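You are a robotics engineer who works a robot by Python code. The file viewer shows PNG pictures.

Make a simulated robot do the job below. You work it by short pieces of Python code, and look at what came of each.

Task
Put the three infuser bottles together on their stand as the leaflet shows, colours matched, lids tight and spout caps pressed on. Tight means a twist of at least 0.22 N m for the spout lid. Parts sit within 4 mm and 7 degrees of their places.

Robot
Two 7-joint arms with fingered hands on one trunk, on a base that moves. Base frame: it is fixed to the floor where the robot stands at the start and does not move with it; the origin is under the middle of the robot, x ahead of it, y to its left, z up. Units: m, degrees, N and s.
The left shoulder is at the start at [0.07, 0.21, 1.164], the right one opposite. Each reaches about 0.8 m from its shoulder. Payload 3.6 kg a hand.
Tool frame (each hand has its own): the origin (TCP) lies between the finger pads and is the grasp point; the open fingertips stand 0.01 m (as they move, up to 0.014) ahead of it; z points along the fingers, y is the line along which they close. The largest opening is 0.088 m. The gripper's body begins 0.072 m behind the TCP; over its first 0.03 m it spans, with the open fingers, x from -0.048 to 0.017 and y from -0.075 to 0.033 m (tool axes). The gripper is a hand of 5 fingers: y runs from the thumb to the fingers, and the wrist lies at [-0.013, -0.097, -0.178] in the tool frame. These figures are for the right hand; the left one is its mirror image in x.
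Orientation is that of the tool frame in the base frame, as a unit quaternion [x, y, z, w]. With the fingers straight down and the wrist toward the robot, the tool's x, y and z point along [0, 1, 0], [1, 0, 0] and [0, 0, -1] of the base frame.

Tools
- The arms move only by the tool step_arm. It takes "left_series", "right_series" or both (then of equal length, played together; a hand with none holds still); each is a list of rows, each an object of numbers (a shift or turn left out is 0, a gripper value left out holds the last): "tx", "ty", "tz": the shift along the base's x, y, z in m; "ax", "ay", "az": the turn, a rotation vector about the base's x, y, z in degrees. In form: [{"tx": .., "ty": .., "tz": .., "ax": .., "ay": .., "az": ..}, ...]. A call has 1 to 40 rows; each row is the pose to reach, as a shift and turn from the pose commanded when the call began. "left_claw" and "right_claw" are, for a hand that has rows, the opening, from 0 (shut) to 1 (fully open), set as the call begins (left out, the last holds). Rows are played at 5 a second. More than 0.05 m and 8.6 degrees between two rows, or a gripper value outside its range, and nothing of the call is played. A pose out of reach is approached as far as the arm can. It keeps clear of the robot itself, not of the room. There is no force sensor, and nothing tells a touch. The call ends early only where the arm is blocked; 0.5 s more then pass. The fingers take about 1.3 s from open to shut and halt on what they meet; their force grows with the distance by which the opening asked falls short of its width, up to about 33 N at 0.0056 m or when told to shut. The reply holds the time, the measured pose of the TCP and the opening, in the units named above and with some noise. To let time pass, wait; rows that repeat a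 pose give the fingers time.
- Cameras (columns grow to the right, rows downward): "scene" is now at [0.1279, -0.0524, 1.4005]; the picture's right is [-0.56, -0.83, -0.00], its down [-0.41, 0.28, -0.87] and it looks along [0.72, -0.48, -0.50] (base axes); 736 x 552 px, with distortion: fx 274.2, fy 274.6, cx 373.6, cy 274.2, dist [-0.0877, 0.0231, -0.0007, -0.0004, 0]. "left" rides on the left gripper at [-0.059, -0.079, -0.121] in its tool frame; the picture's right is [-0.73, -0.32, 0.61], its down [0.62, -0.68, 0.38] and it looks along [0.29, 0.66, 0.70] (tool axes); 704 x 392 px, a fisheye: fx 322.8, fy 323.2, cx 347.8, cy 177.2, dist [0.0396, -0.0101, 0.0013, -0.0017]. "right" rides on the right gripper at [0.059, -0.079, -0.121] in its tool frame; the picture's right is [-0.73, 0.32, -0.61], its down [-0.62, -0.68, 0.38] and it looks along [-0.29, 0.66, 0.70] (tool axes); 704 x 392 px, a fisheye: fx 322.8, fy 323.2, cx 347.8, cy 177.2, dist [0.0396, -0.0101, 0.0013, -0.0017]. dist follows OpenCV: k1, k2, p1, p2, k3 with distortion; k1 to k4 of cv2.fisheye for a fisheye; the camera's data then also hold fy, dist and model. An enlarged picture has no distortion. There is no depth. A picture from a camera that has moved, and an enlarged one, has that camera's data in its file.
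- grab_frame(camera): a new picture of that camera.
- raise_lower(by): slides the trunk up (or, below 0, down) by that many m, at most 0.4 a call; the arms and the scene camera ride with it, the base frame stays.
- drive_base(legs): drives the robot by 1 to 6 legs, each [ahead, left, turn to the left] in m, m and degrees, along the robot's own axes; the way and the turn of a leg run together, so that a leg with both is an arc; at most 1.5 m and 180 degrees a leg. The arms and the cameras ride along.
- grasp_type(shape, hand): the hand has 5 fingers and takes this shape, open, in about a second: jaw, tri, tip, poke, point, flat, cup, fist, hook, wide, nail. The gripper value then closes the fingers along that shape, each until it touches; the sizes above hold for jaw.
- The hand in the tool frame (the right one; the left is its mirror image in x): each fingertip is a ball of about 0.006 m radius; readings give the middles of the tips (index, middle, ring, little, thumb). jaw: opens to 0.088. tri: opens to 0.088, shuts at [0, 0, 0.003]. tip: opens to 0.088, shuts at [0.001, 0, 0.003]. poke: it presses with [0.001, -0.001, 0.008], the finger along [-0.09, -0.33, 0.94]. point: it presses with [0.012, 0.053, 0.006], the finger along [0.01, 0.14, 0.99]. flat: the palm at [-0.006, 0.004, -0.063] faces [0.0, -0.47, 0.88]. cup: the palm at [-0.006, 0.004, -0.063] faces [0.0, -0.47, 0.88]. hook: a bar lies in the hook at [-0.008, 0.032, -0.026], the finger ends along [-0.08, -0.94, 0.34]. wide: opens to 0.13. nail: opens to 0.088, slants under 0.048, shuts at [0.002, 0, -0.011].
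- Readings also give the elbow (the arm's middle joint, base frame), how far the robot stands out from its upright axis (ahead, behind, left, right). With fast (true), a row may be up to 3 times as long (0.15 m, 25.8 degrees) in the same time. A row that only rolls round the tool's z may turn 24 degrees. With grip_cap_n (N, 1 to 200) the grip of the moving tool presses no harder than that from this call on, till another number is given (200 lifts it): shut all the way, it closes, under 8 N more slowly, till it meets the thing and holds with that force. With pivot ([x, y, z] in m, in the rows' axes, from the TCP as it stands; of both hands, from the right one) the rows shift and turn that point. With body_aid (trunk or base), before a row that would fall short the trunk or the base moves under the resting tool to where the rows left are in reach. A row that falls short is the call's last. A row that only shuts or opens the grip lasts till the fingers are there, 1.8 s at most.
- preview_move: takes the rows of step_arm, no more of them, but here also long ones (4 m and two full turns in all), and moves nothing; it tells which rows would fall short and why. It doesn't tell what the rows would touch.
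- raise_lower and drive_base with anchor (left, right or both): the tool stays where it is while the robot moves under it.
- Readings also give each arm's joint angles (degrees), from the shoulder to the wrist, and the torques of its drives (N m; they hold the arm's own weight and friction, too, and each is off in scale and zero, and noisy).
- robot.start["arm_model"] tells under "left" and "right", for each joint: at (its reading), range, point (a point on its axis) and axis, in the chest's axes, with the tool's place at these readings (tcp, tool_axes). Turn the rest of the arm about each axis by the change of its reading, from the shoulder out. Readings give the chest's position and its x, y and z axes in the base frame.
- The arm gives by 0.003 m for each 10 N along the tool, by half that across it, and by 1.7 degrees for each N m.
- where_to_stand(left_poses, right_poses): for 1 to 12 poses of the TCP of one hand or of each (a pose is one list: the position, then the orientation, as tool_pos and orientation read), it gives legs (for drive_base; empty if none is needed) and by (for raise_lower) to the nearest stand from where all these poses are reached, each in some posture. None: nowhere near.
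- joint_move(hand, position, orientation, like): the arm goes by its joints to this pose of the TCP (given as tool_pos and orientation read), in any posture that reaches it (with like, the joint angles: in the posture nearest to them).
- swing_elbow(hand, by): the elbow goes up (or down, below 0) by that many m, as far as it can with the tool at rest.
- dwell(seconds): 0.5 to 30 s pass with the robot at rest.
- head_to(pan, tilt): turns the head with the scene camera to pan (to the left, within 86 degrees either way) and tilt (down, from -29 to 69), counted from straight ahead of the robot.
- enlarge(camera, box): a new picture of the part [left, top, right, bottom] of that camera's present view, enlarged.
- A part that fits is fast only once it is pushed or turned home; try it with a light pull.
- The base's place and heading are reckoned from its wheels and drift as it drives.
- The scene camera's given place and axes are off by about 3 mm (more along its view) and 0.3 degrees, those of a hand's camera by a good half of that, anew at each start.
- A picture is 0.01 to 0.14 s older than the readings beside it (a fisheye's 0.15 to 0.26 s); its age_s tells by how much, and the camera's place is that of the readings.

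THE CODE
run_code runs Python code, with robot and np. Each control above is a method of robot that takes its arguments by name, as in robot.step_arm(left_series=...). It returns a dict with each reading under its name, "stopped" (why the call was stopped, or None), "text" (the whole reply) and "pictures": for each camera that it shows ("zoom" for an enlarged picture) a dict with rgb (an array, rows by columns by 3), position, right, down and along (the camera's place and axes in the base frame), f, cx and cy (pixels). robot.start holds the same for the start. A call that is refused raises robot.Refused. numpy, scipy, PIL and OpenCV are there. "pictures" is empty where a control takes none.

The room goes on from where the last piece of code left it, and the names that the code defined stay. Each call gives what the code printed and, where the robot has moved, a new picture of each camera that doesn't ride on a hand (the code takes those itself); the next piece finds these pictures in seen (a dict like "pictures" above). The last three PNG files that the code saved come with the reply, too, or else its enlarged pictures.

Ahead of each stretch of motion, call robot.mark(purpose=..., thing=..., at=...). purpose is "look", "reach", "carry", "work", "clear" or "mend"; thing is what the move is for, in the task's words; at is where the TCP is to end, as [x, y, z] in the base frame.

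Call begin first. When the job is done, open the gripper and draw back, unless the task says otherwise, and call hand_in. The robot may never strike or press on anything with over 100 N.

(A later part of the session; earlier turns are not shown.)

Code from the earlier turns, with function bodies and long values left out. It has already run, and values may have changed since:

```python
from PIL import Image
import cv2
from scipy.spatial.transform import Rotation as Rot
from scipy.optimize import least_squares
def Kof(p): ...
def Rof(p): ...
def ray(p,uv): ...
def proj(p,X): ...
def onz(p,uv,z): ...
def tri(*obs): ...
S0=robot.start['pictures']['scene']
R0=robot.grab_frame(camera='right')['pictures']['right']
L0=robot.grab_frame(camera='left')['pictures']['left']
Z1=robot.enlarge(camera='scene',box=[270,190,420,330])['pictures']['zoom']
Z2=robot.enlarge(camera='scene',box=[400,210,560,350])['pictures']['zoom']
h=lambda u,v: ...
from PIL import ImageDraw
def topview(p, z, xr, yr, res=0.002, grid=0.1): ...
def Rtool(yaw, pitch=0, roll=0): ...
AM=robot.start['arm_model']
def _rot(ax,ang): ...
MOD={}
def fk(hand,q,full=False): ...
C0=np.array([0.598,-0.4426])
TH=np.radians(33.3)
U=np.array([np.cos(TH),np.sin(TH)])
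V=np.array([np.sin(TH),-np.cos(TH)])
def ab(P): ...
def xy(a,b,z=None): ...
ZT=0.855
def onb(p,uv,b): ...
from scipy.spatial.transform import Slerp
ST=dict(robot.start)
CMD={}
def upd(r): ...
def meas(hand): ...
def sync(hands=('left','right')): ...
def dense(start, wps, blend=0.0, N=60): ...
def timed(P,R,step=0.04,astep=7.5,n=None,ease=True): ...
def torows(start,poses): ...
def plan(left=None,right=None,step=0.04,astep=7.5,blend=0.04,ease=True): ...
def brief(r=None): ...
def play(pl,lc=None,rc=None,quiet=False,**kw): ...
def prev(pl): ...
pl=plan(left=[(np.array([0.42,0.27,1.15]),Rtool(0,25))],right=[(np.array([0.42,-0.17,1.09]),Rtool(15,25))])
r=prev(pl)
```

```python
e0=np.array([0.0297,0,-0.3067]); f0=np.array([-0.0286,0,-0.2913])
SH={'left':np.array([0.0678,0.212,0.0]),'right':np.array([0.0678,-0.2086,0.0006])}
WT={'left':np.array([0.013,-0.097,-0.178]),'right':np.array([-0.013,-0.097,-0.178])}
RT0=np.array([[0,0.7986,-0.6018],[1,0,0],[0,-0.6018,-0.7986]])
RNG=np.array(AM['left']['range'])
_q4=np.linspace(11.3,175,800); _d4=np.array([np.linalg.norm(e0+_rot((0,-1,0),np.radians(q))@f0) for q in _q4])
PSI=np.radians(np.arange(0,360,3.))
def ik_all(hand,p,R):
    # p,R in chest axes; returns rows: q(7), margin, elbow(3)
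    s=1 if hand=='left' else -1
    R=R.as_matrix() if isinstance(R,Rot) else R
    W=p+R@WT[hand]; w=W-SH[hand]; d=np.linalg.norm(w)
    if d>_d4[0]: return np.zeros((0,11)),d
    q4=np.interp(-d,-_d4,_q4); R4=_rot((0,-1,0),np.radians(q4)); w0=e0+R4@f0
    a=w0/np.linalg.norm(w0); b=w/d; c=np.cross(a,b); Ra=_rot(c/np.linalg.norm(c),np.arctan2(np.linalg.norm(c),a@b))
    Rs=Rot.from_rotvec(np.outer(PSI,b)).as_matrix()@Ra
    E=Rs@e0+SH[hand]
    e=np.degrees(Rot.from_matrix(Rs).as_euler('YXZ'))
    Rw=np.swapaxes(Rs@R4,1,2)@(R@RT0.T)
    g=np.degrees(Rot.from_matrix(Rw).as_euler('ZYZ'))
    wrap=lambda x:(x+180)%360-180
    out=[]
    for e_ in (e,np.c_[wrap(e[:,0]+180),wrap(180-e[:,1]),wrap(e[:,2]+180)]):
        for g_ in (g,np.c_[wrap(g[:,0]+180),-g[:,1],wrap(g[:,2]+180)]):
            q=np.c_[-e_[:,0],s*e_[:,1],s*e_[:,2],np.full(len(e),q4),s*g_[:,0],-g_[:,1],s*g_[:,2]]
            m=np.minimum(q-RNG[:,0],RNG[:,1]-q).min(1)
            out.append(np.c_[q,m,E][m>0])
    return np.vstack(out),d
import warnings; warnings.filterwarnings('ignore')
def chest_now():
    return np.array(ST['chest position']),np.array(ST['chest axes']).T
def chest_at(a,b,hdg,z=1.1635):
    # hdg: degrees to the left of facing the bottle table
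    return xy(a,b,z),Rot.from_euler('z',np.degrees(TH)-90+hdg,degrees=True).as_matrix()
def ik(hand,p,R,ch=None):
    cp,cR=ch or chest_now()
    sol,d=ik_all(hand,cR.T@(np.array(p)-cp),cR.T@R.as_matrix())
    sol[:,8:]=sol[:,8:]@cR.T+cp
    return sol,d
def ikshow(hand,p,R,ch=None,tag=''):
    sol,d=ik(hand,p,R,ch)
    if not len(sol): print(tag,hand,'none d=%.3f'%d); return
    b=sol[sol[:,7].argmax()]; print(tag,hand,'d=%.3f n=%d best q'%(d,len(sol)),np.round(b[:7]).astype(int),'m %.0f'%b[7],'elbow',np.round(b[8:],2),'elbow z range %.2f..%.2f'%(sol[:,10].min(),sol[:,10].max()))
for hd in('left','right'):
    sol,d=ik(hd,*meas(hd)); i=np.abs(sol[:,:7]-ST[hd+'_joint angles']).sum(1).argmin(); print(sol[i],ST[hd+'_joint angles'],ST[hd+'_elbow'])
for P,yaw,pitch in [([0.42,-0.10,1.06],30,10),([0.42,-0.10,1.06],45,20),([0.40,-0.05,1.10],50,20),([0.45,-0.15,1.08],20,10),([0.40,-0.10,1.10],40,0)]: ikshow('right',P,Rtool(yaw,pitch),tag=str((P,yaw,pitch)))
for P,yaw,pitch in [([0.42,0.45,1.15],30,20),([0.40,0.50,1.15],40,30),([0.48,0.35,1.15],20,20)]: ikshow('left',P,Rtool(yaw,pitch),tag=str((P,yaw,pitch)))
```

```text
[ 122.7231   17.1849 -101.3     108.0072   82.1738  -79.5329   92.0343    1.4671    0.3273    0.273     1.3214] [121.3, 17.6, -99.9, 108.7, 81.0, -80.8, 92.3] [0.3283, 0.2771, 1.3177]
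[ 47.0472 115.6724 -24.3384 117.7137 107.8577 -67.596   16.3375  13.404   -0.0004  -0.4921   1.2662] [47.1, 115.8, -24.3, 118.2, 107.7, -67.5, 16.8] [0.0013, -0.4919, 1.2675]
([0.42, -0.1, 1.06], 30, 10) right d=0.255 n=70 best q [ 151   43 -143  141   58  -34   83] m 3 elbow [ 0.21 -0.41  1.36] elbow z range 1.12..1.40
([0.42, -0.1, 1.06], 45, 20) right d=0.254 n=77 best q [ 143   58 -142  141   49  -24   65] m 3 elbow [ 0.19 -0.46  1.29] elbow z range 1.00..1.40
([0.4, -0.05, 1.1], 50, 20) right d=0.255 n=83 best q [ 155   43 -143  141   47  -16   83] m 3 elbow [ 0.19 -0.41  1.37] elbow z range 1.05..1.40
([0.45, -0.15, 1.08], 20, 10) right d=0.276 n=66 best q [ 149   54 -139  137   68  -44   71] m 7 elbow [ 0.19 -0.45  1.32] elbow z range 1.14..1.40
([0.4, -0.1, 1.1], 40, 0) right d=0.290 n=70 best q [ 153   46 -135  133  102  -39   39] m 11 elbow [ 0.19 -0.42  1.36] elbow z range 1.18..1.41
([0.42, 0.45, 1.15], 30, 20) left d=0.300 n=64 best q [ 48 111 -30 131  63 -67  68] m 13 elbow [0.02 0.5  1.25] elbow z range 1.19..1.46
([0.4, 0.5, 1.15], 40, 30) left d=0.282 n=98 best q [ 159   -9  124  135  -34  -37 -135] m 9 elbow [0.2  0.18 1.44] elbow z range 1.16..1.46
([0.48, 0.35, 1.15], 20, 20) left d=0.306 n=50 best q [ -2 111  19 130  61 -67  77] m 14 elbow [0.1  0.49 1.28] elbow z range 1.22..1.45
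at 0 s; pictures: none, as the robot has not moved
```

```python
robot.mark(purpose='look',thing='leaflet',at=[0.373,-0.428,1.167])
r=upd(robot.raise_lower(by=0.2,anchor='both')); print(r['text']); brief()
```

```text
time_s: 3.5
left_tool_pos: [0.4735, -0.0259, 1.1083]
left_orientation: [0.707, 0.707, 0.0, -0.002]
left_width: 0.0877
left_shape: jaw
left_fingertips: [[-0.005, 0.0493, 0.0015], [0.0093, 0.0497, 0.0027], [0.0231, 0.0499, 0.0001], [0.0364, 0.0482, -0.0161], [-0.0005, -0.0497, 0.0018]]
left_joint angles: [102.2, 12.4, -116.7, 111.5, 54.0, -72.3, 110.8]
left_joint torques: [15.01, 0.39, 6.1, -1.8, -0.55, -0.19, 0.0]
left_elbow: [0.3719, 0.2492, 1.4151]
right_tool_pos: [0.3732, -0.4284, 1.1665]
right_orientation: [0.707, 0.708, 0.001, -0.002]
right_width: 0.0875
right_shape: jaw
right_fingertips: [[0.0049, 0.0494, 0.0018], [-0.0088, 0.0501, 0.0024], [-0.0235, 0.0495, -0.0005], [-0.0359, 0.0474, -0.0156], [0.0004, -0.0496, 0.0012]]
right_joint angles: [44.4, 114.6, -60.5, 129.5, 76.0, -35.0, 31.3]
right_joint torques: [2.48, 7.99, 4.69, -0.54, -0.1, 0.44, -0.06]
right_elbow: [0.0074, -0.4972, 1.4474]
trunk travel left (down, up): [-0.9, 0.04]
robot x, y, heading: [0.0011, 0.0007, -0.1]
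stands out: [0.538, 0.267, 0.315, 0.568]
chest position: [0.0017, -0.0019, 1.363]
chest axes: [[1.0, 0.0, -0.002], [0.0, 1.0, 0.0016], [0.002, -0.0016, 1.0]]
head pan, tilt: [-33.8, 29.8]
t 3.5 stopped=None
 left p [ 0.4735 -0.0259  1.1083] err(mm) [ 0.3 -0.3  0.5] aerr [-0.   0.  -0.2] w 0.0877 q [102, 12, -117, 112, 54, -72, 111] elb [0.37 0.25 1.42]
 right p [ 0.3732 -0.4284  1.1665] err(mm) [ 0.  -0.7 -0.7] aerr [ 0.1 -0.1 -0. ] w 0.0875 q [44, 115, -60, 130, 76, -35, 31] elb [ 0.01 -0.5   1.45]
at 3 s; pictures: scene
```

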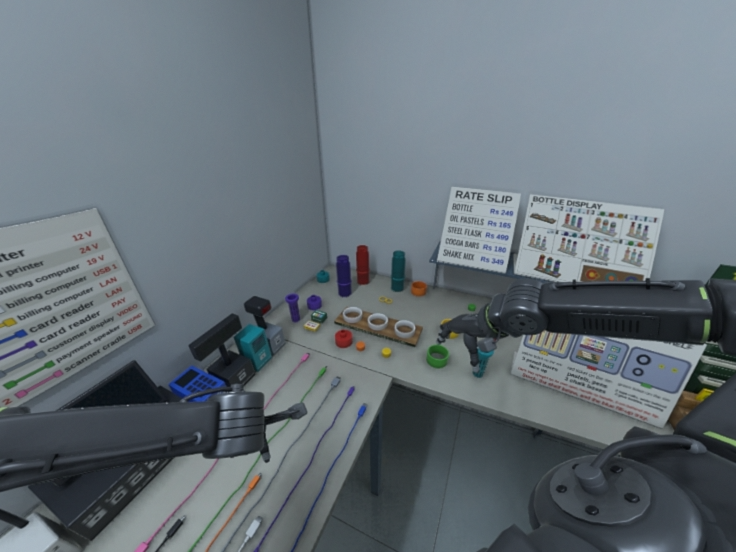

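```python
S1=seen['scene']
def zoom(box,cam='scene',name=None,scale=1):
    p=robot.enlarge(camera=cam,box=[int(x) for x in box])['pictures']['zoom']
    if name:
        I=Image.fromarray(p['rgb']); I.resize((int(I.width*scale),int(I.height*scale)),Image.LANCZOS).save(name+'.png')
    return p
a=zoom([510,188,670,295],name='a',scale=2)
b=zoom([515,195,595,255],name='b',scale=1.6)
c=zoom([585,198,667,262],name='c',scale=1.6)
```

```text
at 3 s; pictures: a.png, b.png, c.png
```

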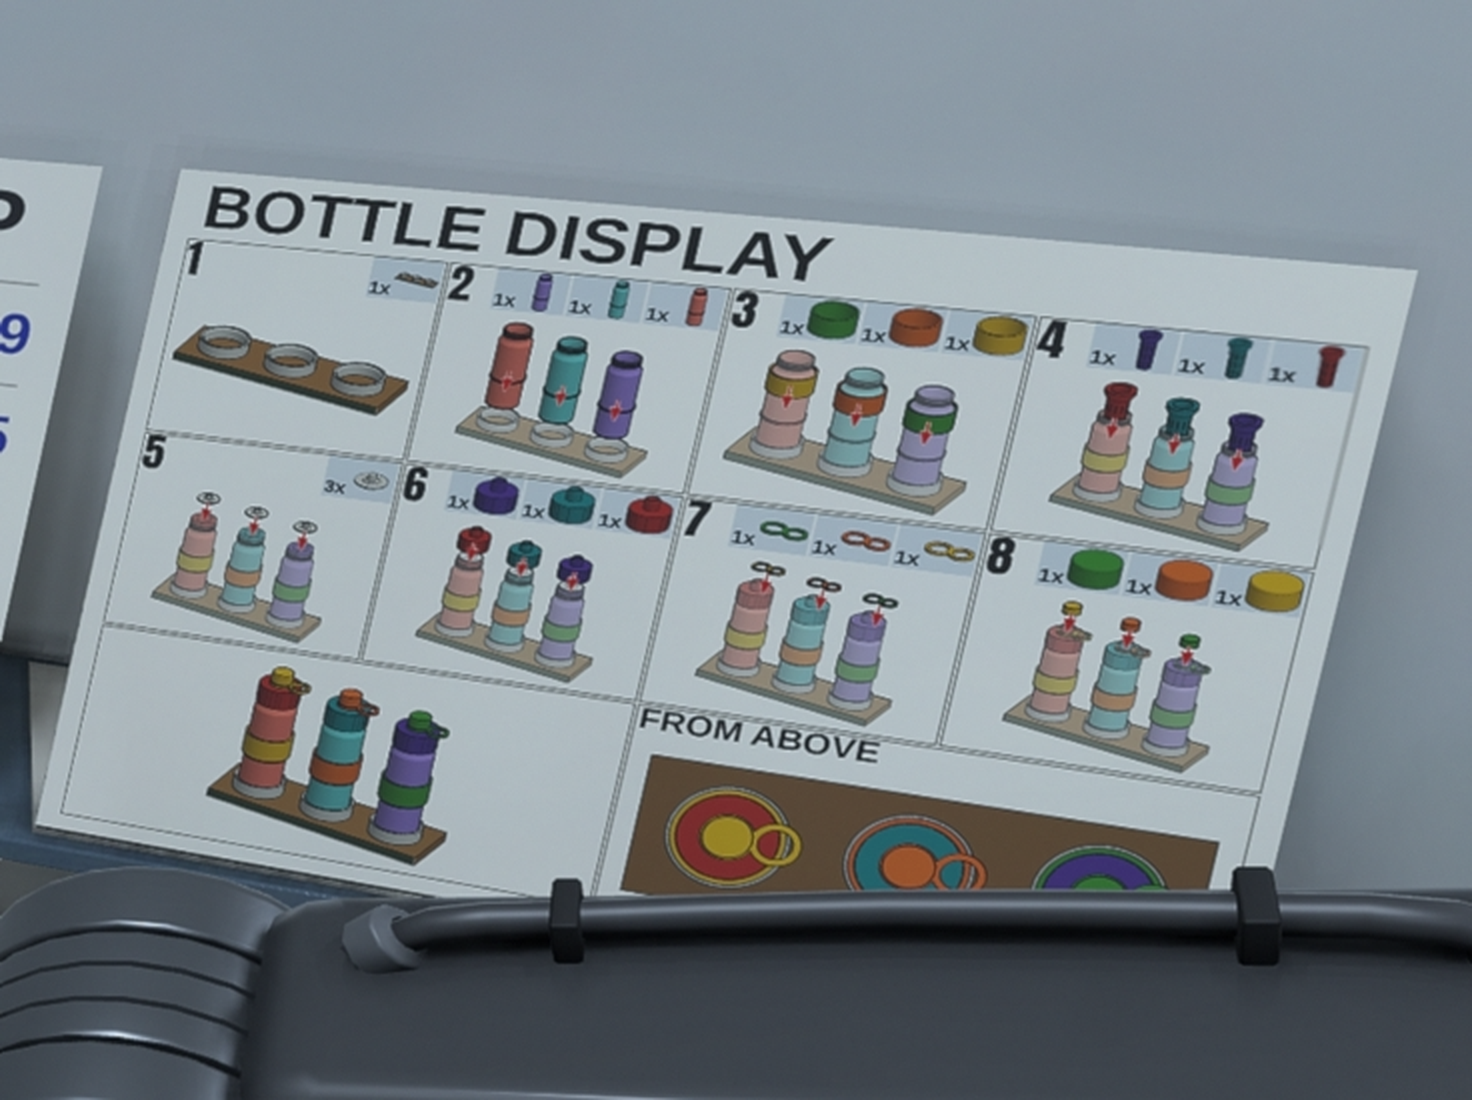

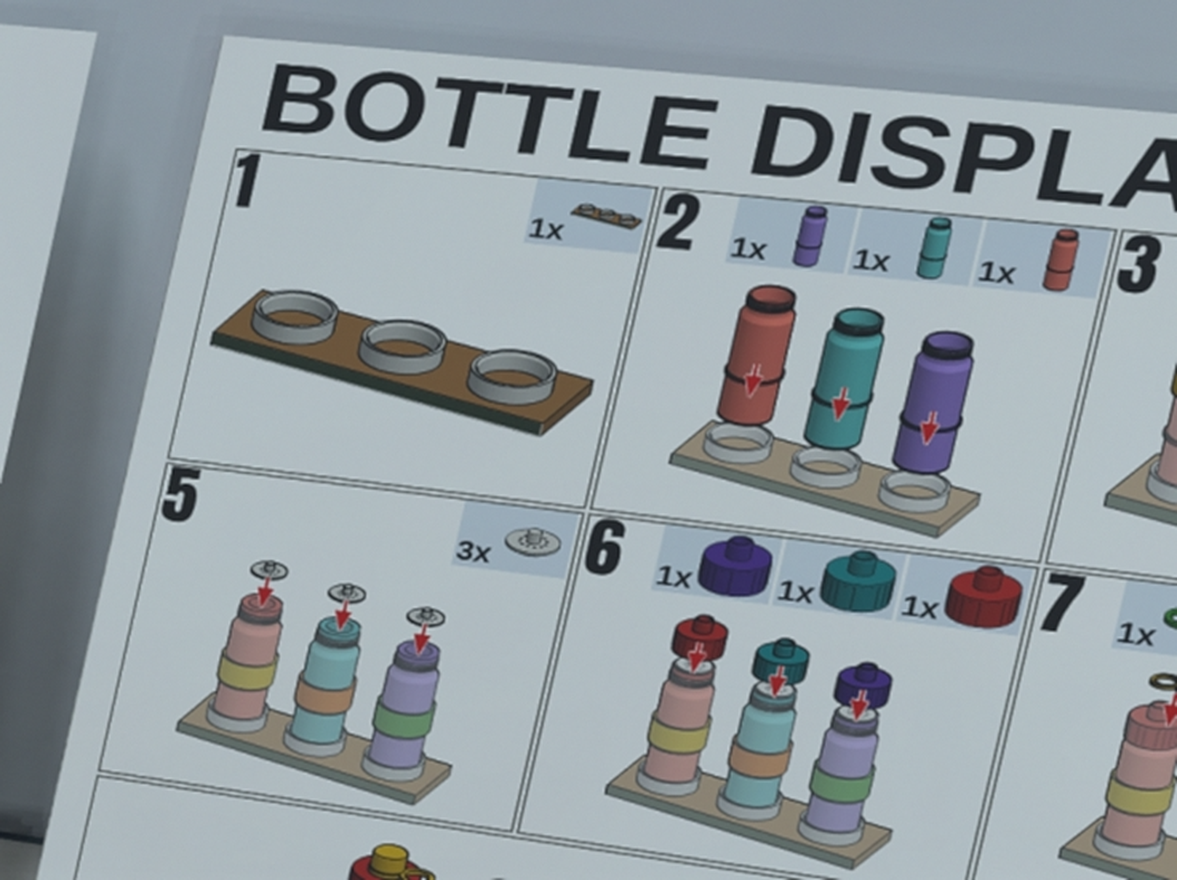

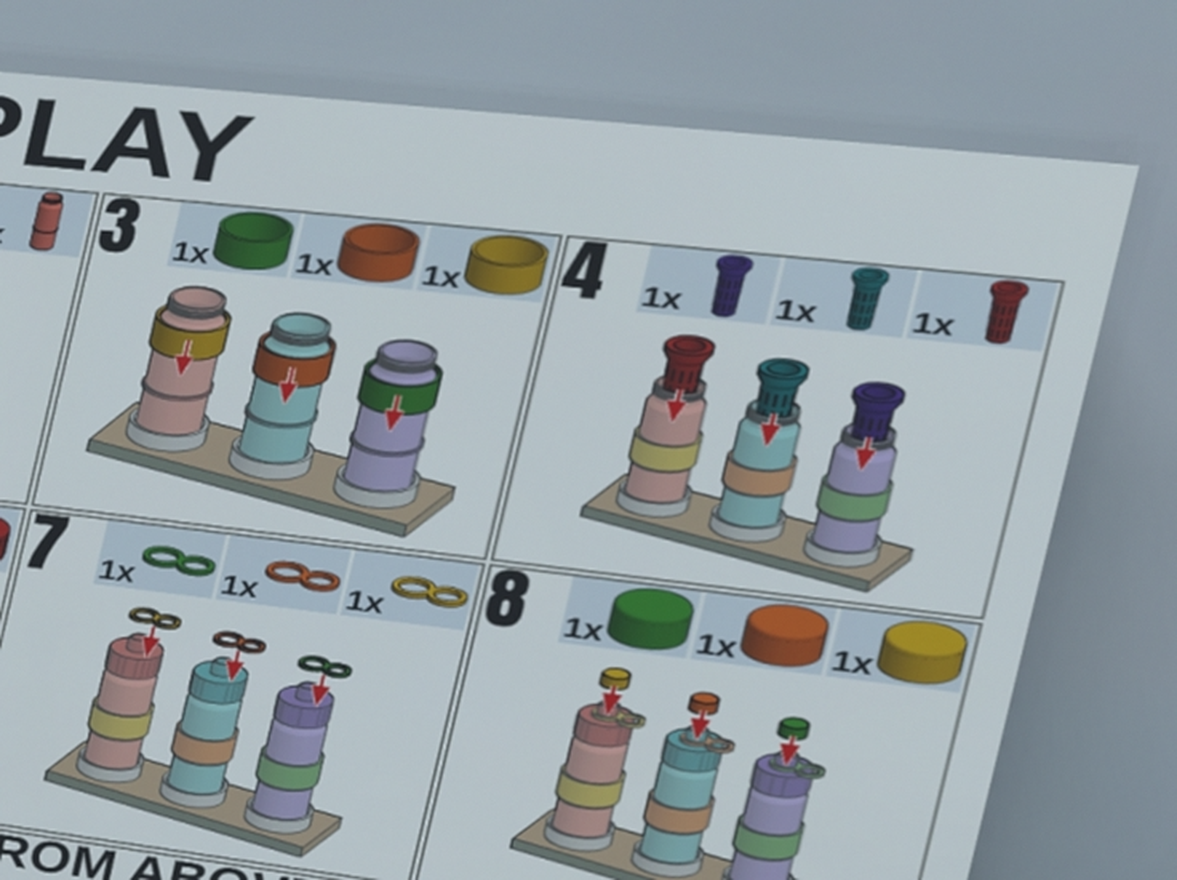

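```python
A1=zoom([320,235,440,305],name='a',scale=2)
A2=zoom([280,280,380,355],name='b',scale=1.6)
A3=zoom([350,295,460,375],name='c',scale=1.6)
print(A1['rgb'].shape,A1['f'],A2['rgb'].shape,A2['f'],A3['rgb'].shape,A3['f'])
```

```text
(550, 736, 3) 1672.9 (550, 736, 3) 1975.8 (550, 736, 3) 1799.6
at 3 s; pictures: a.png, b.png, c.png
```

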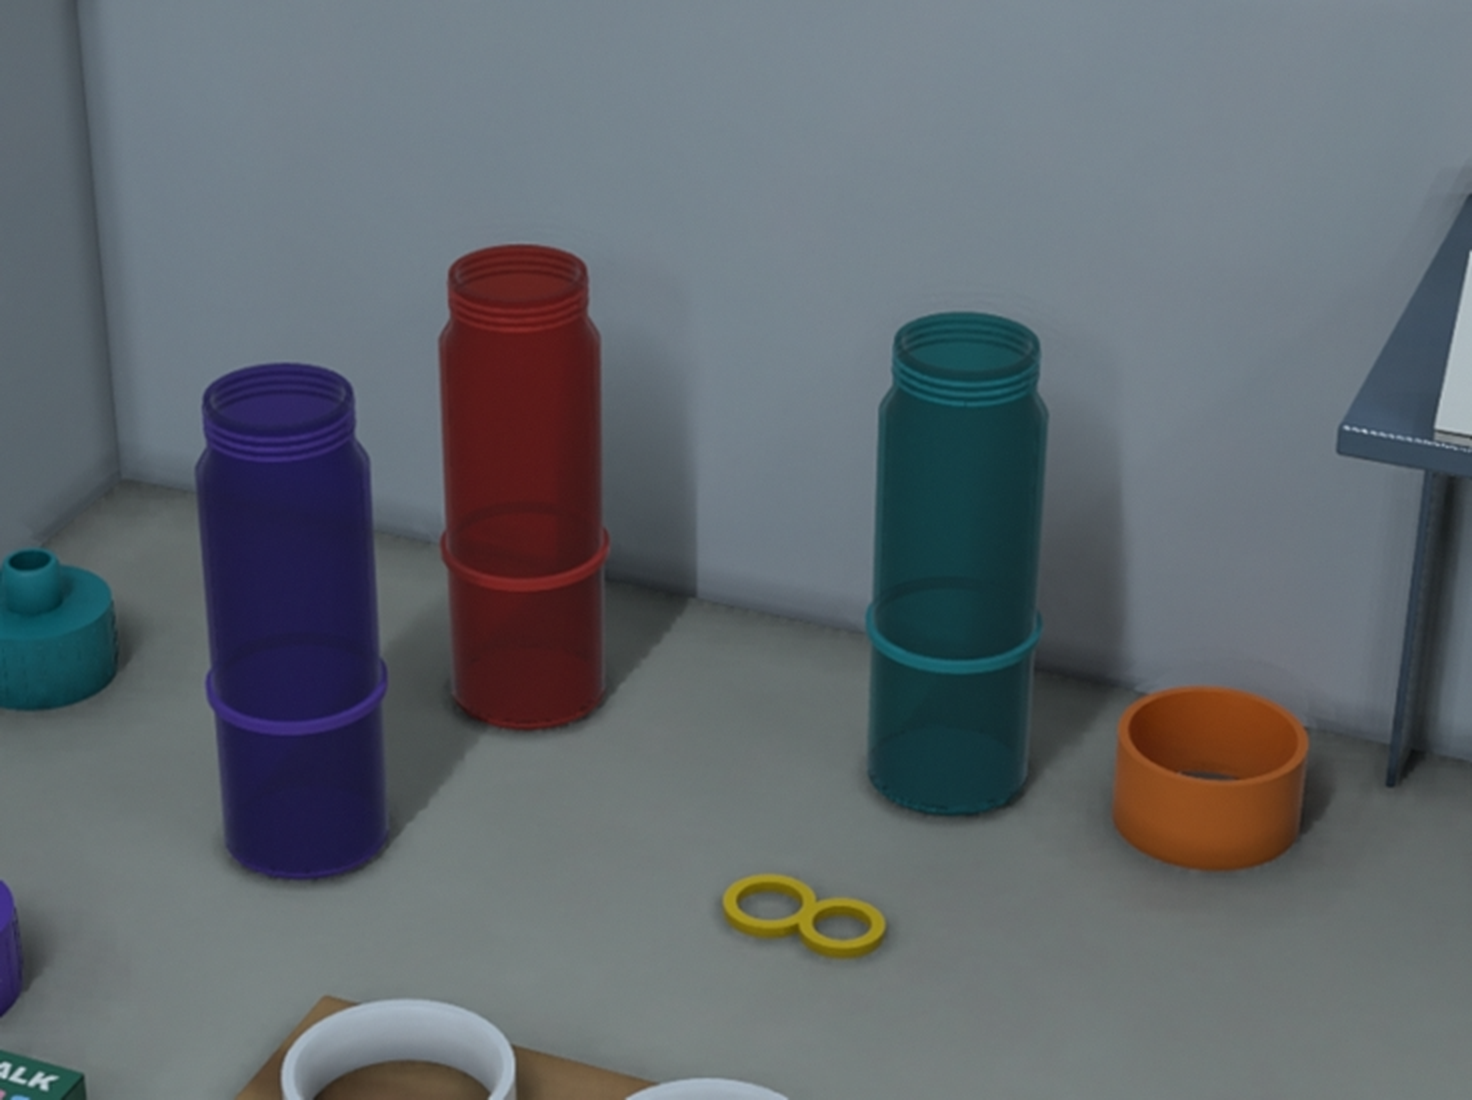

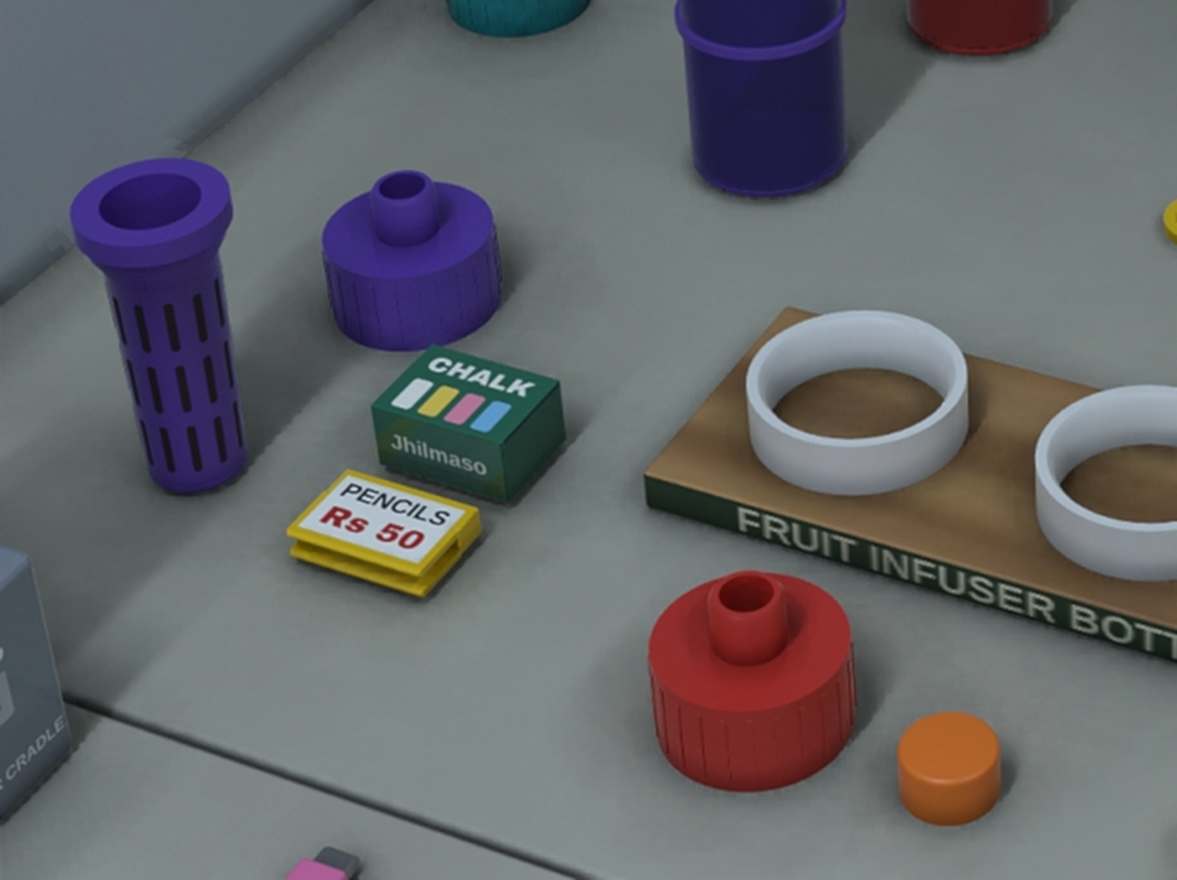

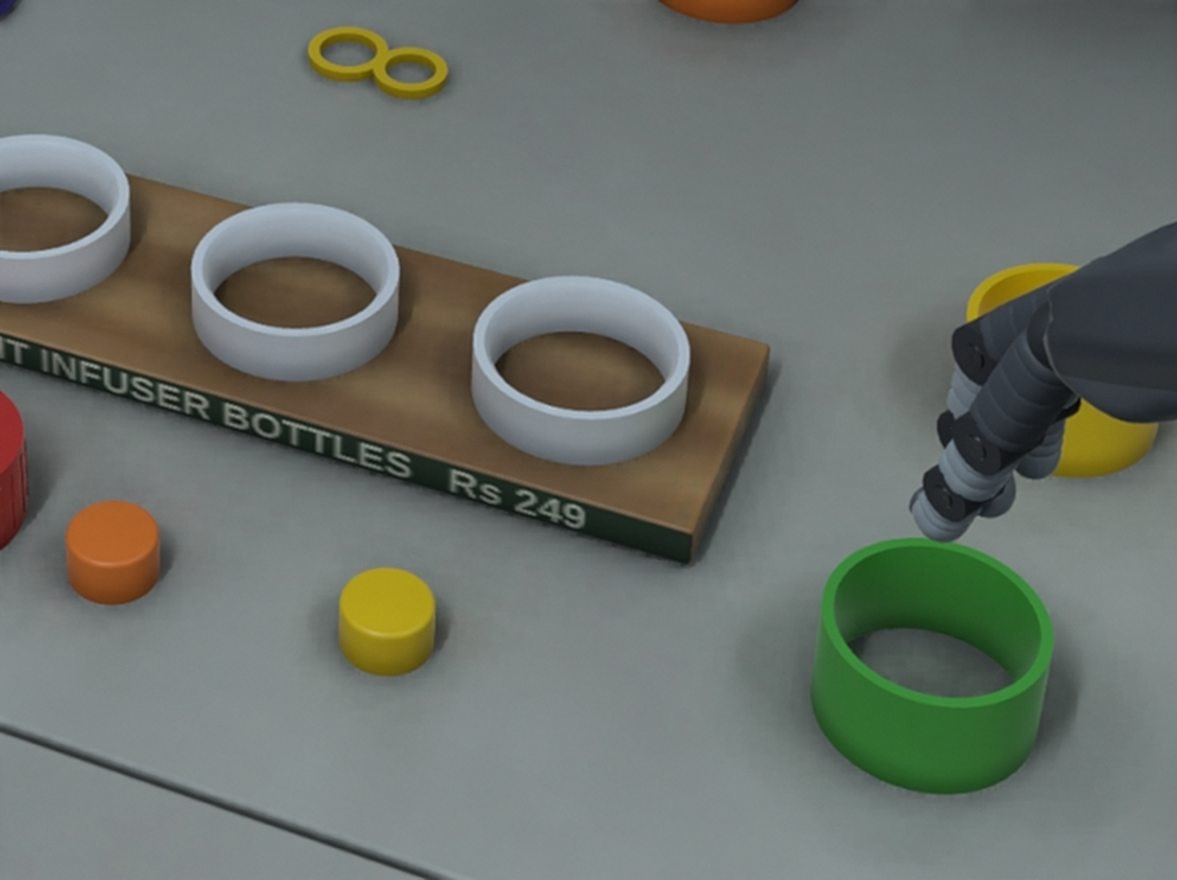

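```python
from scipy.ndimage import map_coordinates, gaussian_filter
def lab(p):
    if '_lab' not in p:
        L=cv2.cvtColor(p['rgb'].astype(np.float32)/255,cv2.COLOR_RGB2Lab); p['_lab']=gaussian_filter(L,(0.8,0.8,0))
        p['_hsv']=cv2.cvtColor(cv2.GaussianBlur(p['rgb'],(3,3),0).astype(np.float32)/255,cv2.COLOR_RGB2HSV)
    return p['_lab']
HUE={'red':0,'orange':25,'yellow':50,'green':120,'teal':186,'purple':256}
def iscol(p,uv,col):
    lab(p); H=p['_hsv']; u=np.clip(np.round(uv[:,0]).astype(int),0,H.shape[1]-1); v=np.clip(np.round(uv[:,1]).astype(int),0,H.shape[0]-1)
    x=H[v,u]
    if col=='white': return (x[:,1]<0.25)&(x[:,2]>0.45)
    return (np.abs((x[:,0]-HUE[col]+180)%360-180)<16)&(x[:,1]>0.42)
def frame_of(axis):
    z=np.array(axis,float); z/=np.linalg.norm(z); x=np.array([1.,0,0])-z[0]*z; x/=np.linalg.norm(x); return x,np.cross(z,x),z
def samples(cam,c,axis,feats,n=48):
    # feats: ('c',r,z,'all'|'near'|'far') circles, ('s',r0,z0,r1,z1) outlines; returns points and points a bit along the edge
    x,y,z=frame_of(axis); d=np.array(cam)-c; az=np.arctan2(d@y,d@x); D=np.hypot(d@x,d@y); P=[];T=[]
    for f in feats:
        if f[0]=='c':
            _,r,h_,m=f[:4]; half=np.arccos(min(r/D,0.95)) if D>1e-6 else 0.3
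            if m=='all': t=az+np.linspace(0,2*np.pi,n,endpoint=False)
            elif m=='near': t=az+np.linspace(-half,half,n//2)*0.93
            elif m=='far': t=az+np.pi+np.linspace(-1,1,n//2)*(np.pi-half)*0.93
            else: t=az+np.radians(np.linspace(m[0],m[1],n//2))
            e=np.outer(np.cos(t),x)+np.outer(np.sin(t),y); P.append(c+r*e+h_*z); T.append(np.outer(-np.sin(t),x)+np.outer(np.cos(t),y))
        else:
            _,r0,z0,r1,z1=f[:5]; k=f[5] if len(f)>5 else 10; s=np.linspace(0.08,0.92,k); r=r0+(r1-r0)*s; hh=z0+(z1-z0)*s; m=(r1-r0)/(z1-z0)
            cs=np.clip((r+m*(d@z-hh))/D,-0.99,0.99)
            for sg in(1,-1):
                t=az+sg*np.arccos(cs); e=np.outer(np.cos(t),x)+np.outer(np.sin(t),y); P.append(c+r[:,None]*e+np.outer(hh,z)); T.append(e*m+z)
    return np.vstack(P),np.vstack(T)
def edges(p,P,T,w,col=None,thr=1.0):
    uv=proj(p,P); t=proj(p,P+1e-4*T)-uv; t/=np.linalg.norm(t,axis=1)[:,None]+1e-12; nrm=np.c_[t[:,1],-t[:,0]]
    s=np.arange(-w-1,w+1.01,0.5); L=lab(p); acc=0
    for o in(-1.5,0,1.5):
        q=uv[:,None,:]+s[None,:,None]*nrm[:,None,:]+o*t[:,None,:]
        acc=acc+np.stack([map_coordinates(L[...,k],[q[...,1],q[...,0]],order=1,mode='nearest') for k in range(3)],-1)/3
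    g=np.linalg.norm(acc[:,2:]-acc[:,:-2],axis=2); ss=s[1:-1]
    gw=g*np.exp(-0.5*(ss/(w*0.9))**2)
    i=np.clip(gw.argmax(1),1,len(ss)-2); ar=np.arange(len(uv)); a_,b_,c_=g[ar,i-1],g[ar,i],g[ar,i+1]
    off=ss[i]+0.5*np.clip(0.5*(a_-c_)/np.minimum(a_-2*b_+c_,-1e-6),-1,1); e=uv+off[:,None]*nrm
    H,W=L.shape[:2]; ok=(b_>thr)&(uv[:,0]>w+2)&(uv[:,0]<W-w-3)&(uv[:,1]>w+2)&(uv[:,1]<H-w-3)&(np.abs(off)<w)
    if col: ok&=iscol(p,e+3*nrm,col)|iscol(p,e-3*nrm,col)
    if '_mask' in p: ok&=~p['_mask'][np.clip(e[:,1].astype(int),0,H-1),np.clip(e[:,0].astype(int),0,W-1)]
    return e,nrm,ok
def fit(pics,model,x0,free,col=None,ws=(12,8,5,3,3),prior=None,verbose=True,thr=1.0):
    # model(x, pic) -> points, tangents ; x is a dict
    x=dict(x0)
    for w in ws:
        E=[edges(p,*model(x,p),w,col,thr) for p in pics]
        def res(v):
            y=dict(x); y.update({k:v[i]/1000 for i,k in enumerate(free)})
            r=[(((proj(p,model(y,p)[0])-e)*n).sum(1))[ok] for p,(e,n,ok) in zip(pics,E)]
            r.append(np.array([(y[k]-x0[k])/(prior.get(k,0.05) if prior else 0.05) for k in free]))
            return np.concatenate(r)
        s=least_squares(res,[x[k]*1000 for k in free],loss='cauchy',f_scale=max(0.6,w/5),diff_step=None,x_scale=1.0)
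        x.update({k:s.x[i]/1000 for i,k in enumerate(free)})
    r=s.fun[:-len(free)]; x['_n']=len(r); x['_med']=float(np.median(np.abs(r))) if len(r) else 9; x['_in']=int((np.abs(r)<1).sum())
    try: sd=np.sqrt(np.diag(np.linalg.inv(s.jac.T@s.jac)))*0.7
    except Exception: sd=np.zeros(len(free))
    if verbose: print(' '.join('%s=%.4f(%.2f)'%(k,x[k],sd[i]) for i,k in enumerate(free)),'| n %d in %d med %.2f'%(x['_n'],x['_in'],x['_med']))
    return x
def rev(featfn):
    def m(x,p): return samples(p['position'],np.array([x['x'],x['y'],x['z']]),(x.get('tx',0),x.get('ty',0),1),featfn(x))
    return m
def overlay(p,Ps,scale=1.5,crop=False,pad=30):
    I=Image.fromarray(p['rgb']).resize((int(p['rgb'].shape[1]*scale),int(p['rgb'].shape[0]*scale)),Image.LANCZOS); d=ImageDraw.Draw(I); A=[]
    for j,P in enumerate(Ps):
        uv=(proj(p,P).reshape(-1,2)+.5)*scale-.5; A.append(uv)
        for u,v in uv: d.ellipse([u-1,v-1,u+1,v+1],fill=[(255,255,255),(255,0,255),(0,255,255),(0,255,0)][j%4])
    if crop:
        A=np.vstack(A); I=I.crop((max(0,A[:,0].min()-pad),max(0,A[:,1].min()-pad),min(I.width,A[:,0].max()+pad),min(I.height,A[:,1].max()+pad)))
    return I
def sheet(Is,name,W=1500):
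    x=y=0;hh=0;pos=[]
    for I in Is:
        if x+I.width>W and x>0: x=0;y+=hh;hh=0
        pos.append((x,y));x+=I.width;hh=max(hh,I.height)
    S=Image.new('RGB',(max(p[0]+I.width for p,I in zip(pos,Is)),y+hh))
    for p,I in zip(pos,Is): S.paste(I,p)
    S.save(name+'.png')
def at(P,**k): return dict(x=P[0],y=P[1],z=P[2],**k)
def pos(x): return np.array([x['x'],x['y'],x['z']])
def zoomat(cam,P,size,ref=None):
    # enlarge round the point P; size in m
    f=ref or robot.grab_frame(camera=cam)['pictures'][cam]
    uv=proj(f,P); dist=np.linalg.norm(np.array(P)-f['position']); hh=max(size/dist*f['f']/2,f['rgb'].shape[0]/12); ww=hh*f['rgb'].shape[1]/f['rgb'].shape[0]
    H,W=f['rgb'].shape[:2]; u=np.clip(uv[0],min(ww,W/2),max(W-ww,W/2)); v=np.clip(uv[1],min(hh,H/2),max(H-hh,H/2))
    return zoom([max(0,u-ww),max(0,v-hh),min(W,u+ww),min(H,v+hh)],cam)
R1=robot.grab_frame(camera='right')['pictures']['right']
B1=zoomat('right',xy(0.33,0.42,0.95),0.3,R1); B2=zoomat('right',xy(0.2,0.14,0.87),0.2,R1); B3=zoomat('right',xy(-0.33,0.33,0.9),0.25,R1)
sheet([Image.fromarray(p['rgb']) for p in (B1,B2,B3)],'a')
print(B1['f'],B1['cx'],B1['cy'],B1['along'],R1['along'])
```

```text
998.6 32.4 708.8 [ 0.6543 -0.2886 -0.699 ] [ 0.6543 -0.2886 -0.699 ]
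at 3 s; pictures: a.png
```

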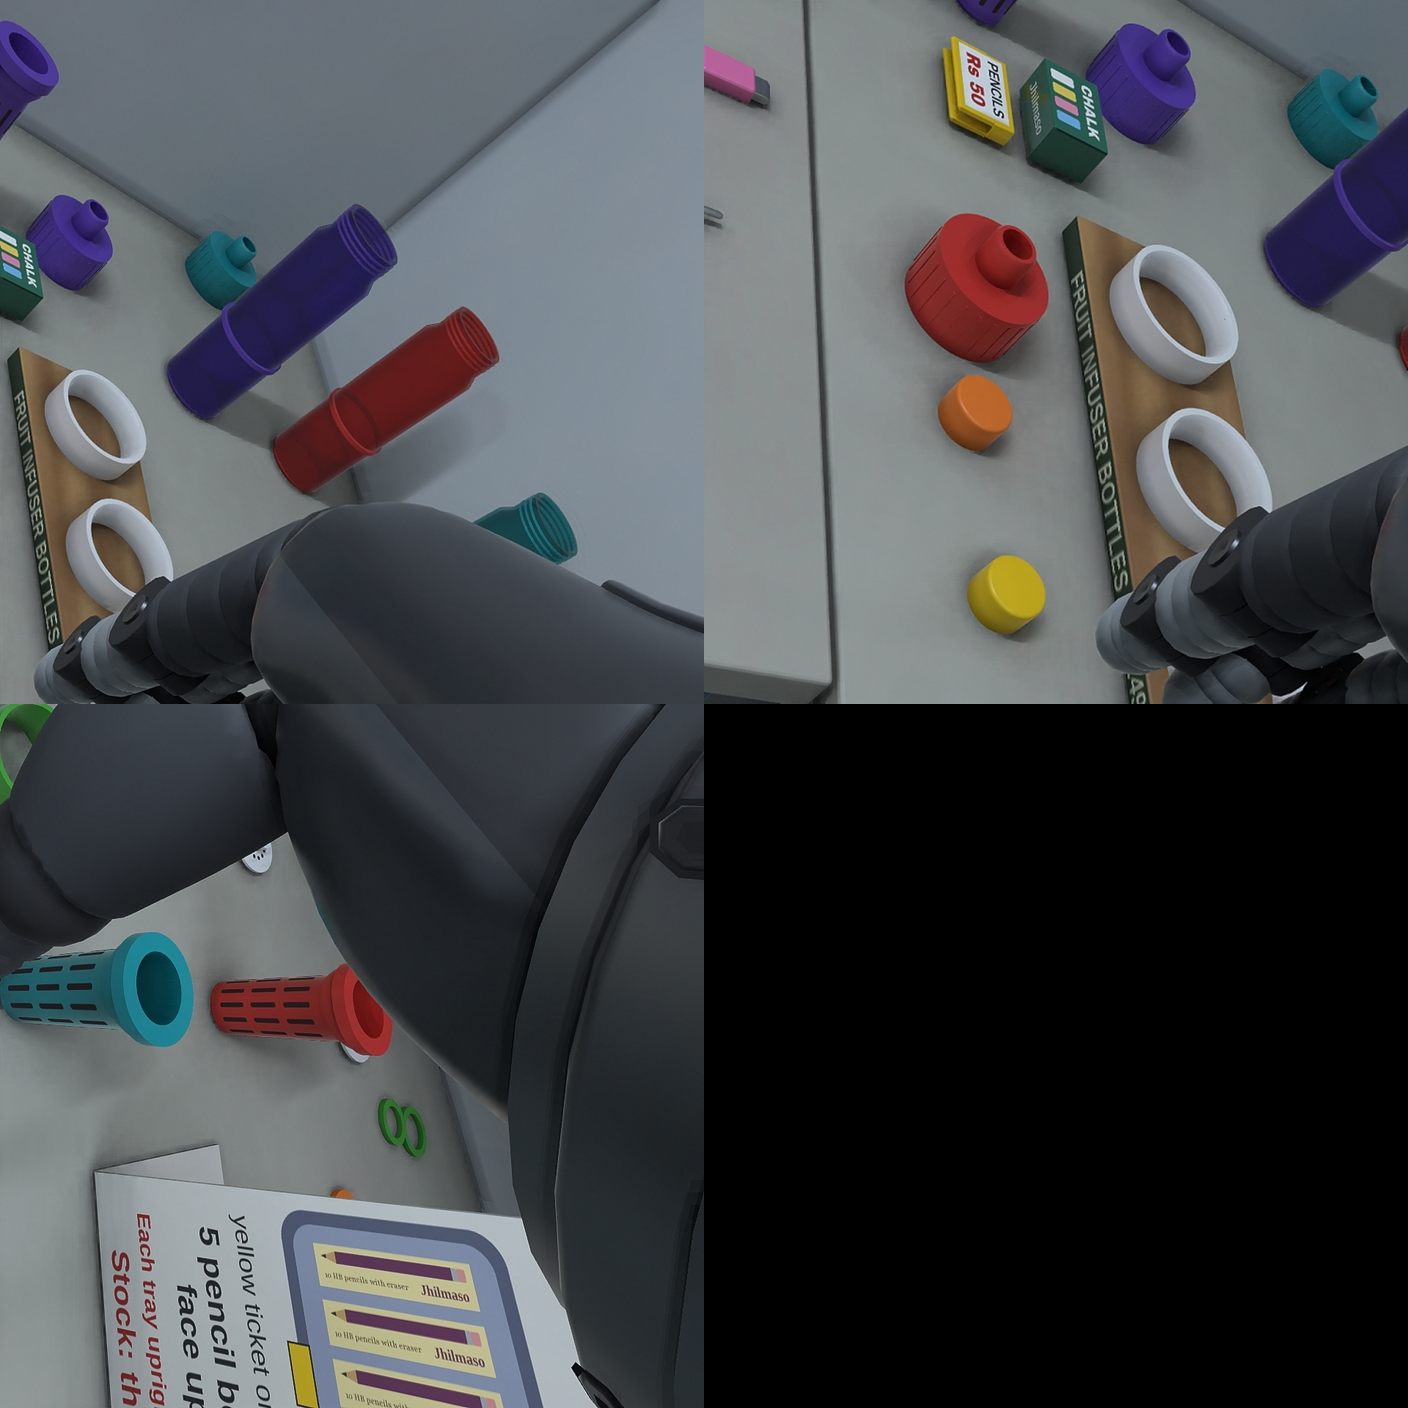

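```python
ZT=0.853
bottle=rev(lambda x:[('c',x['r']-0.0008,0.0005,'near'),('s',x['r'],0.005,x['r'],0.055),('s',x['r'],0.075,x['r'],x['h']-0.032,16),('c',x['rn'],x['h']-0.0005,'far')])
ringm=rev(lambda x:[('c',x['ro'],x['h'],'far'),('c',x['ro'],0,'near'),('s',x['ro'],0,x['ro'],x['h'],4),('c',x['ri'],x['h'],'near'),('c',x['ri'],0,(125,235))])
lidm=rev(lambda x:[('c',x['r'],0,'near'),('s',x['r'],0,x['r'],x['h'],6),('c',x['r'],x['h'],(90,140)),('c',x['r'],x['h'],(220,270)),('c',x['r'],x['h'],'near'),('c',x['rsi'],x['hs'],'all')])
capm=rev(lambda x:[('c',x['r'],0,'near'),('s',x['r'],0,x['r'],x['h']-0.002,6),('c',x['r']-0.0007,x['h']-0.0005,'far')])
sleevem=rev(lambda x:[('c',x['r'],0,'near'),('s',x['r'],0,x['r'],x['h'],8),('c',x['r'],x['h'],'far'),('c',x['ri'],x['h'],'all')])
baskm=rev(lambda x:[('c',x['r']-0.001,0,'near'),('s',x['r'],0.003,x['r'],0.07,14),('c',x['rf'],x['h'],'far'),('c',x['ri'],x['h'],'all'),('c',x['rf'],x['h'],'near'),('s',x['rf'],x['h']-0.008,x['rf'],x['h'],3)])
Is=[]
def show(pics,model,x,scale=1.5):
    for p in pics: Is.append(overlay(p,[model(x,p)[0]],scale,True,15))
OBJ={}
for n,c,P,pics in [('purple bottle','purple',xy(0.383,0.383,ZT),[Z1,A1,B1]),('red bottle','red',xy(0.345,0.51,ZT),[Z1,A1,B1]),('teal bottle','teal',xy(0.161,0.521,ZT),[Z1,A1,B1])]:
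    OBJ[n]=x=fit(pics,bottle,at(P,r=0.031,rn=0.027,h=0.197),['x','y','z','r','rn','h'],c); print(n,ab(pos(x)))
show(pics,bottle,x)
for n,P,pics in [('ringR',xy(0.2625,0.228,0.866),[Z1,A2,B2]),('ringT',xy(0.1475,0.229,0.866),[Z1,A3,B2]),('ringP',xy(0.034,0.2316,0.866),[Z1,A3])]:
    OBJ[n]=x=fit(pics,ringm,at(P,ro=0.037,ri=0.033,h=0.022),['x','y','z','ro','ri','h']); print(n,ab(pos(x)))
    if n=='ringR': show(pics,ringm,x)
for n,c,P,pics in [('red lid','red',xy(0.23,0.085,ZT),[Z1,A2,B2]),('purple lid','purple',xy(0.462,0.236,ZT),[Z1,A2,B2])]:
    OBJ[n]=x=fit(pics,lidm,at(P,r=0.032,h=0.033,rsi=0.008,hs=0.052),['x','y','z','r','h','rsi','hs'],c); print(n,ab(pos(x)))
    show(pics,lidm,x)
for n,c,P,pics in [('orange cap','orange',xy(0.155,0.083,ZT),[Z1,A2,A3,B2]),('yellow cap','yellow',xy(0.057,0.092,ZT),[Z1,A3,B2])]:
    OBJ[n]=x=fit(pics,capm,at(P,r=0.015,h=0.018),['x','y','z','r','h'],c); print(n,ab(pos(x)))
show(pics,capm,x)
OBJ['green sleeve']=x=fit([Z2,A3],sleevem,at(xy(-0.12,0.129,ZT),r=0.036,ri=0.033,h=0.04),['x','y','z','r','ri','h'],'green'); show([Z2,A3],sleevem,x)
OBJ['teal basket']=x=fit([Z2,B3],baskm,at(xy(-0.263,0.122,ZT),r=0.017,rf=0.026,ri=0.017,h=0.116),['x','y','z','r','rf','ri','h'],'teal'); show([Z2,B3],baskm,x)
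sheet(Is,'a')
```

```text
x=1.1355(0.47) y=-0.5559(0.19) z=0.8488(0.35) r=0.0325(0.07) rn=0.0287(0.42) h=0.1962(0.33) | n 247 in 234 med 0.26
purple bottle [0.387  0.3898 0.8488]
x=1.1807(0.62) y=-0.6885(0.34) z=0.8482(0.42) r=0.0323(0.09) rn=0.0283(0.37) h=0.1969(0.32) | n 274 in 248 med 0.31
red bottle [0.352  0.5255 0.8482]
x=1.0273(0.72) y=-0.7958(0.58) z=0.8490(0.54) r=0.0323(0.10) rn=0.0276(0.30) h=0.1982(0.35) | n 218 in 202 med 0.34
teal bottle [0.1649 0.5309 0.849 ]
x=0.9363(0.45) y=-0.4860(0.20) z=0.8671(0.39) ro=0.0398(0.12) ri=0.0346(0.21) h=0.0221(0.31) | n 254 in 217 med 0.49
ringR [0.2589 0.2221 0.8671]
x=0.8394(0.49) y=-0.5476(0.32) z=0.8677(0.47) ro=0.0395(0.12) ri=0.0349(0.20) h=0.0227(0.34) | n 240 in 210 med 0.44
ringT [0.1442 0.2203 0.8677]
x=0.7432(0.57) y=-0.6098(0.53) z=0.8681(0.64) ro=0.0396(0.15) ri=0.0349(0.22) h=0.0227(0.38) | n 208 in 193 med 0.41
ringP [0.0296 0.2195 0.8681]
x=0.8395(0.32) y=-0.3901(0.14) z=0.8511(0.34) r=0.0328(0.06) h=0.0346(0.18) rsi=0.0097(0.10) hs=0.0558(0.18) | n 377 in 295 med 0.41
red lid [0.2307 0.0887 0.8511]
x=1.1208(0.47) y=-0.3902(0.15) z=0.8494(0.36) r=0.0328(0.07) h=0.0346(0.19) rsi=0.0097(0.14) hs=0.0555(0.19) | n 349 in 304 med 0.29
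purple lid [0.4657 0.2432 0.8494]
x=0.7776(0.27) y=-0.4276(0.13) z=0.8503(0.31) r=0.0163(0.07) h=0.0188(0.24) | n 209 in 183 med 0.33
orange cap [0.1583 0.0861 0.8503]
x=0.6974(0.29) y=-0.4886(0.17) z=0.8503(0.34) r=0.0163(0.08) h=0.0187(0.27) | n 157 in 129 med 0.32
yellow cap [0.0578 0.0931 0.8503]
x=0.5744(0.41) y=-0.6217(0.52) z=0.8484(0.65) r=0.0364(0.14) ri=0.0352(0.12) h=0.0427(0.28) | n 201 in 142 med 0.56
x=0.4497(0.24) y=-0.6967(0.49) z=0.8455(0.54) r=0.0173(0.22) rf=0.0277(0.08) ri=0.0177(0.07) h=0.1203(0.36) | n 266 in 186 med 0.41
at 3 s; pictures: a.png
```

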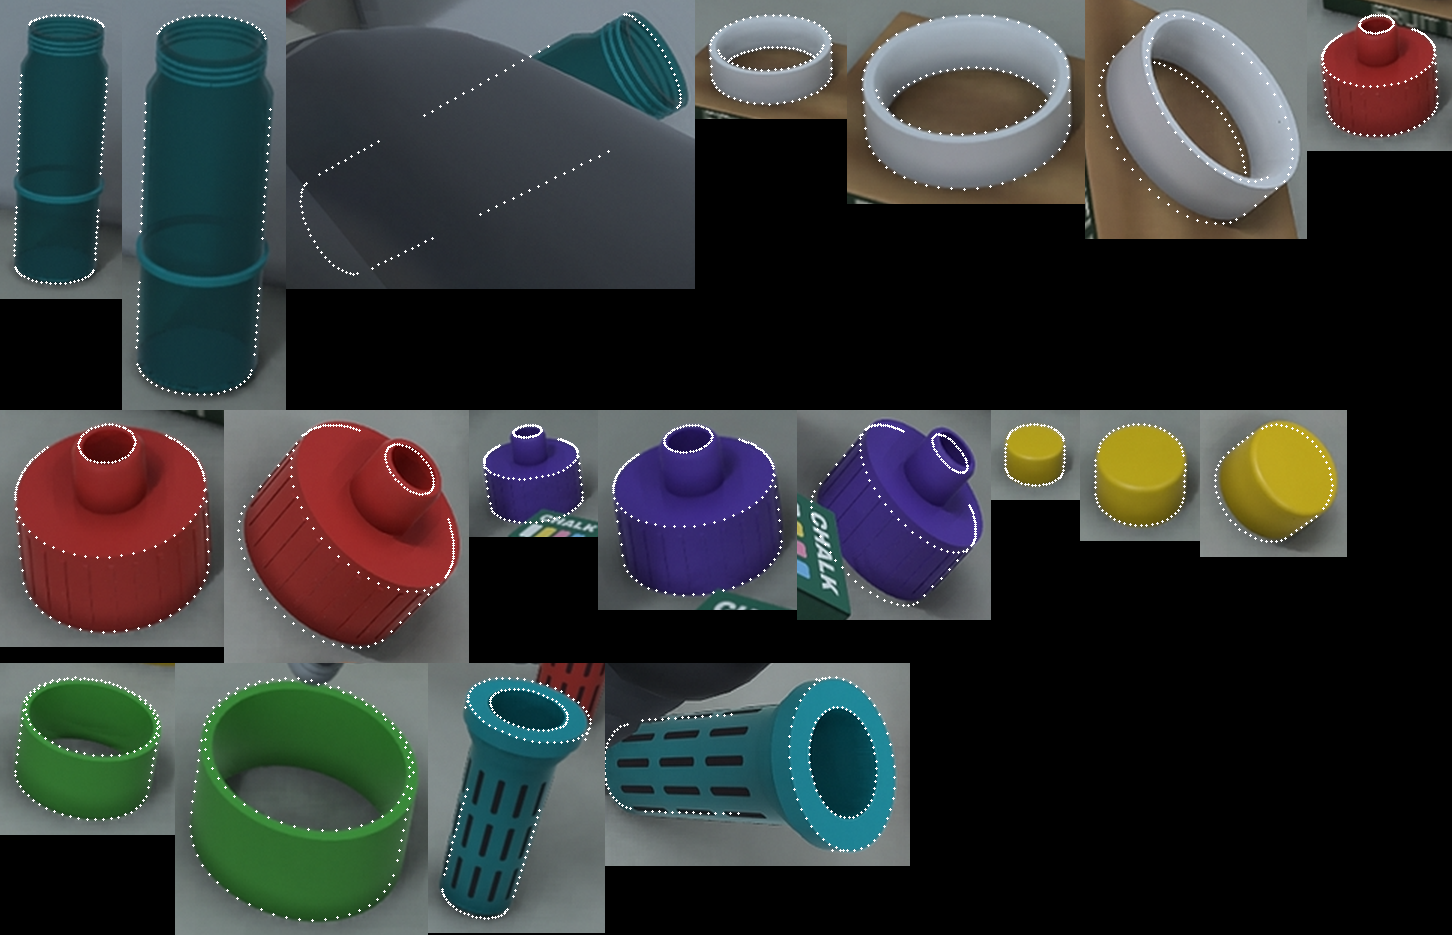

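```python
ZT=0.850
def planeof(p,uv1,uv2):
    n=np.cross(ray(p,uv1),ray(p,uv2)); n/=np.linalg.norm(n); return n,n@p['position']
n,dd=planeof(B3,(95,1171-704),(520,1217-704))
for uv in [(553,243),(529,329)]:
    d=ray(S0,uv);o=S0['position']; print('board edge',ab(o+d*(dd-n@o)/(n@d)))
print('board BL',ab(onz(B3,(95,1171-704),ZT)),'rear foot',ab(onz(B3,(218,1146-704),ZT)),'orange',ab(onz(B3,(343,1194-704),ZT+0.004)),'green teth',ab(onz(B3,(402,1127-704),ZT+0.004)))
print('shelf corner top',ab(tri((Z2,(181,16)),(A1,h(1338,428)))[0]),'bottom',ab(tri((Z2,(181,26)),(A1,h(1338,454)))[0]), 'bracket foot',ab(onz(A1,h(1392,785),ZT)),ab(onz(A1,h(1412,755),ZT)))
print('bracket top',[ab(onb(A1,h(1428,472),b)) for b in (0.5,0.55,0.58)],[ab(onb(Z2,(212,32),b)) for b in (0.5,0.55,0.58)])
print('scanner',ab(tri((S0,(243,247)),(S1,(257,298)))[0]),'speaker',ab(tri((S0,(238,279)),(S1,(252,330)))[0]))
print('green boxes',[ab(onb(S1,(722,266),b)) for b in(0.2,0.3,0.4,0.5)])
print('walls',ab(onz(A1,h(120,480),ZT)),ab(onz(A1,h(700,598),ZT)),'corner',ab(onz(S1,(391,377),ZT)))
```

```text
board edge [-0.368   0.2146  1.1168]
board edge [-0.3809  0.1981  0.8316]
board BL [-0.3705  0.1697  0.85  ] rear foot [-0.3865  0.289   0.85  ] orange [-0.4483  0.4175  0.854 ] green teth [-0.4304  0.5276  0.854 ]
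shelf corner top [-0.0002  0.4149  1.0967] bottom [-0.0009  0.417   1.0862] bracket foot [-0.0068  0.5945  0.85  ] [-0.0096  0.6204  0.85  ]
bracket top [array([-0.0189,  0.5   ,  1.0429]), array([-0.0116,  0.55  ,  1.0173]), array([-0.0072,  0.58  ,  1.0019])] [array([-0.0191,  0.5   ,  1.0577]), array([-0.0118,  0.55  ,  1.0419]), array([-0.0074,  0.58  ,  1.0324])]
scanner [ 0.5136 -0.0185  1.0464] speaker [ 0.4667 -0.1068  0.9858]
green boxes [array([-0.7193,  0.2   ,  1.326 ]), array([-0.7883,  0.3   ,  1.2911]), array([-0.8573,  0.4   ,  1.2562]), array([-0.9264,  0.5   ,  1.2213])]
walls [0.6123 0.6234 0.85  ] [0.313  0.6265 0.85  ] corner [0.0072 0.004  0.85  ]
at 3 s; pictures: none, as the robot has not moved
```

```python
a=zoom([620,240,736,440],name='a',scale=1.3)
b=zoom([300,360,620,552],name='b',scale=1.6)
print(ab(onz(S1,(668,430),ZT)),ab(onz(S1,(700,405),ZT)))
```

```text
[-0.802   0.1173  0.85  ] [-0.9359  0.2557  0.85  ]
at 3 s; pictures: a.png, b.png
```

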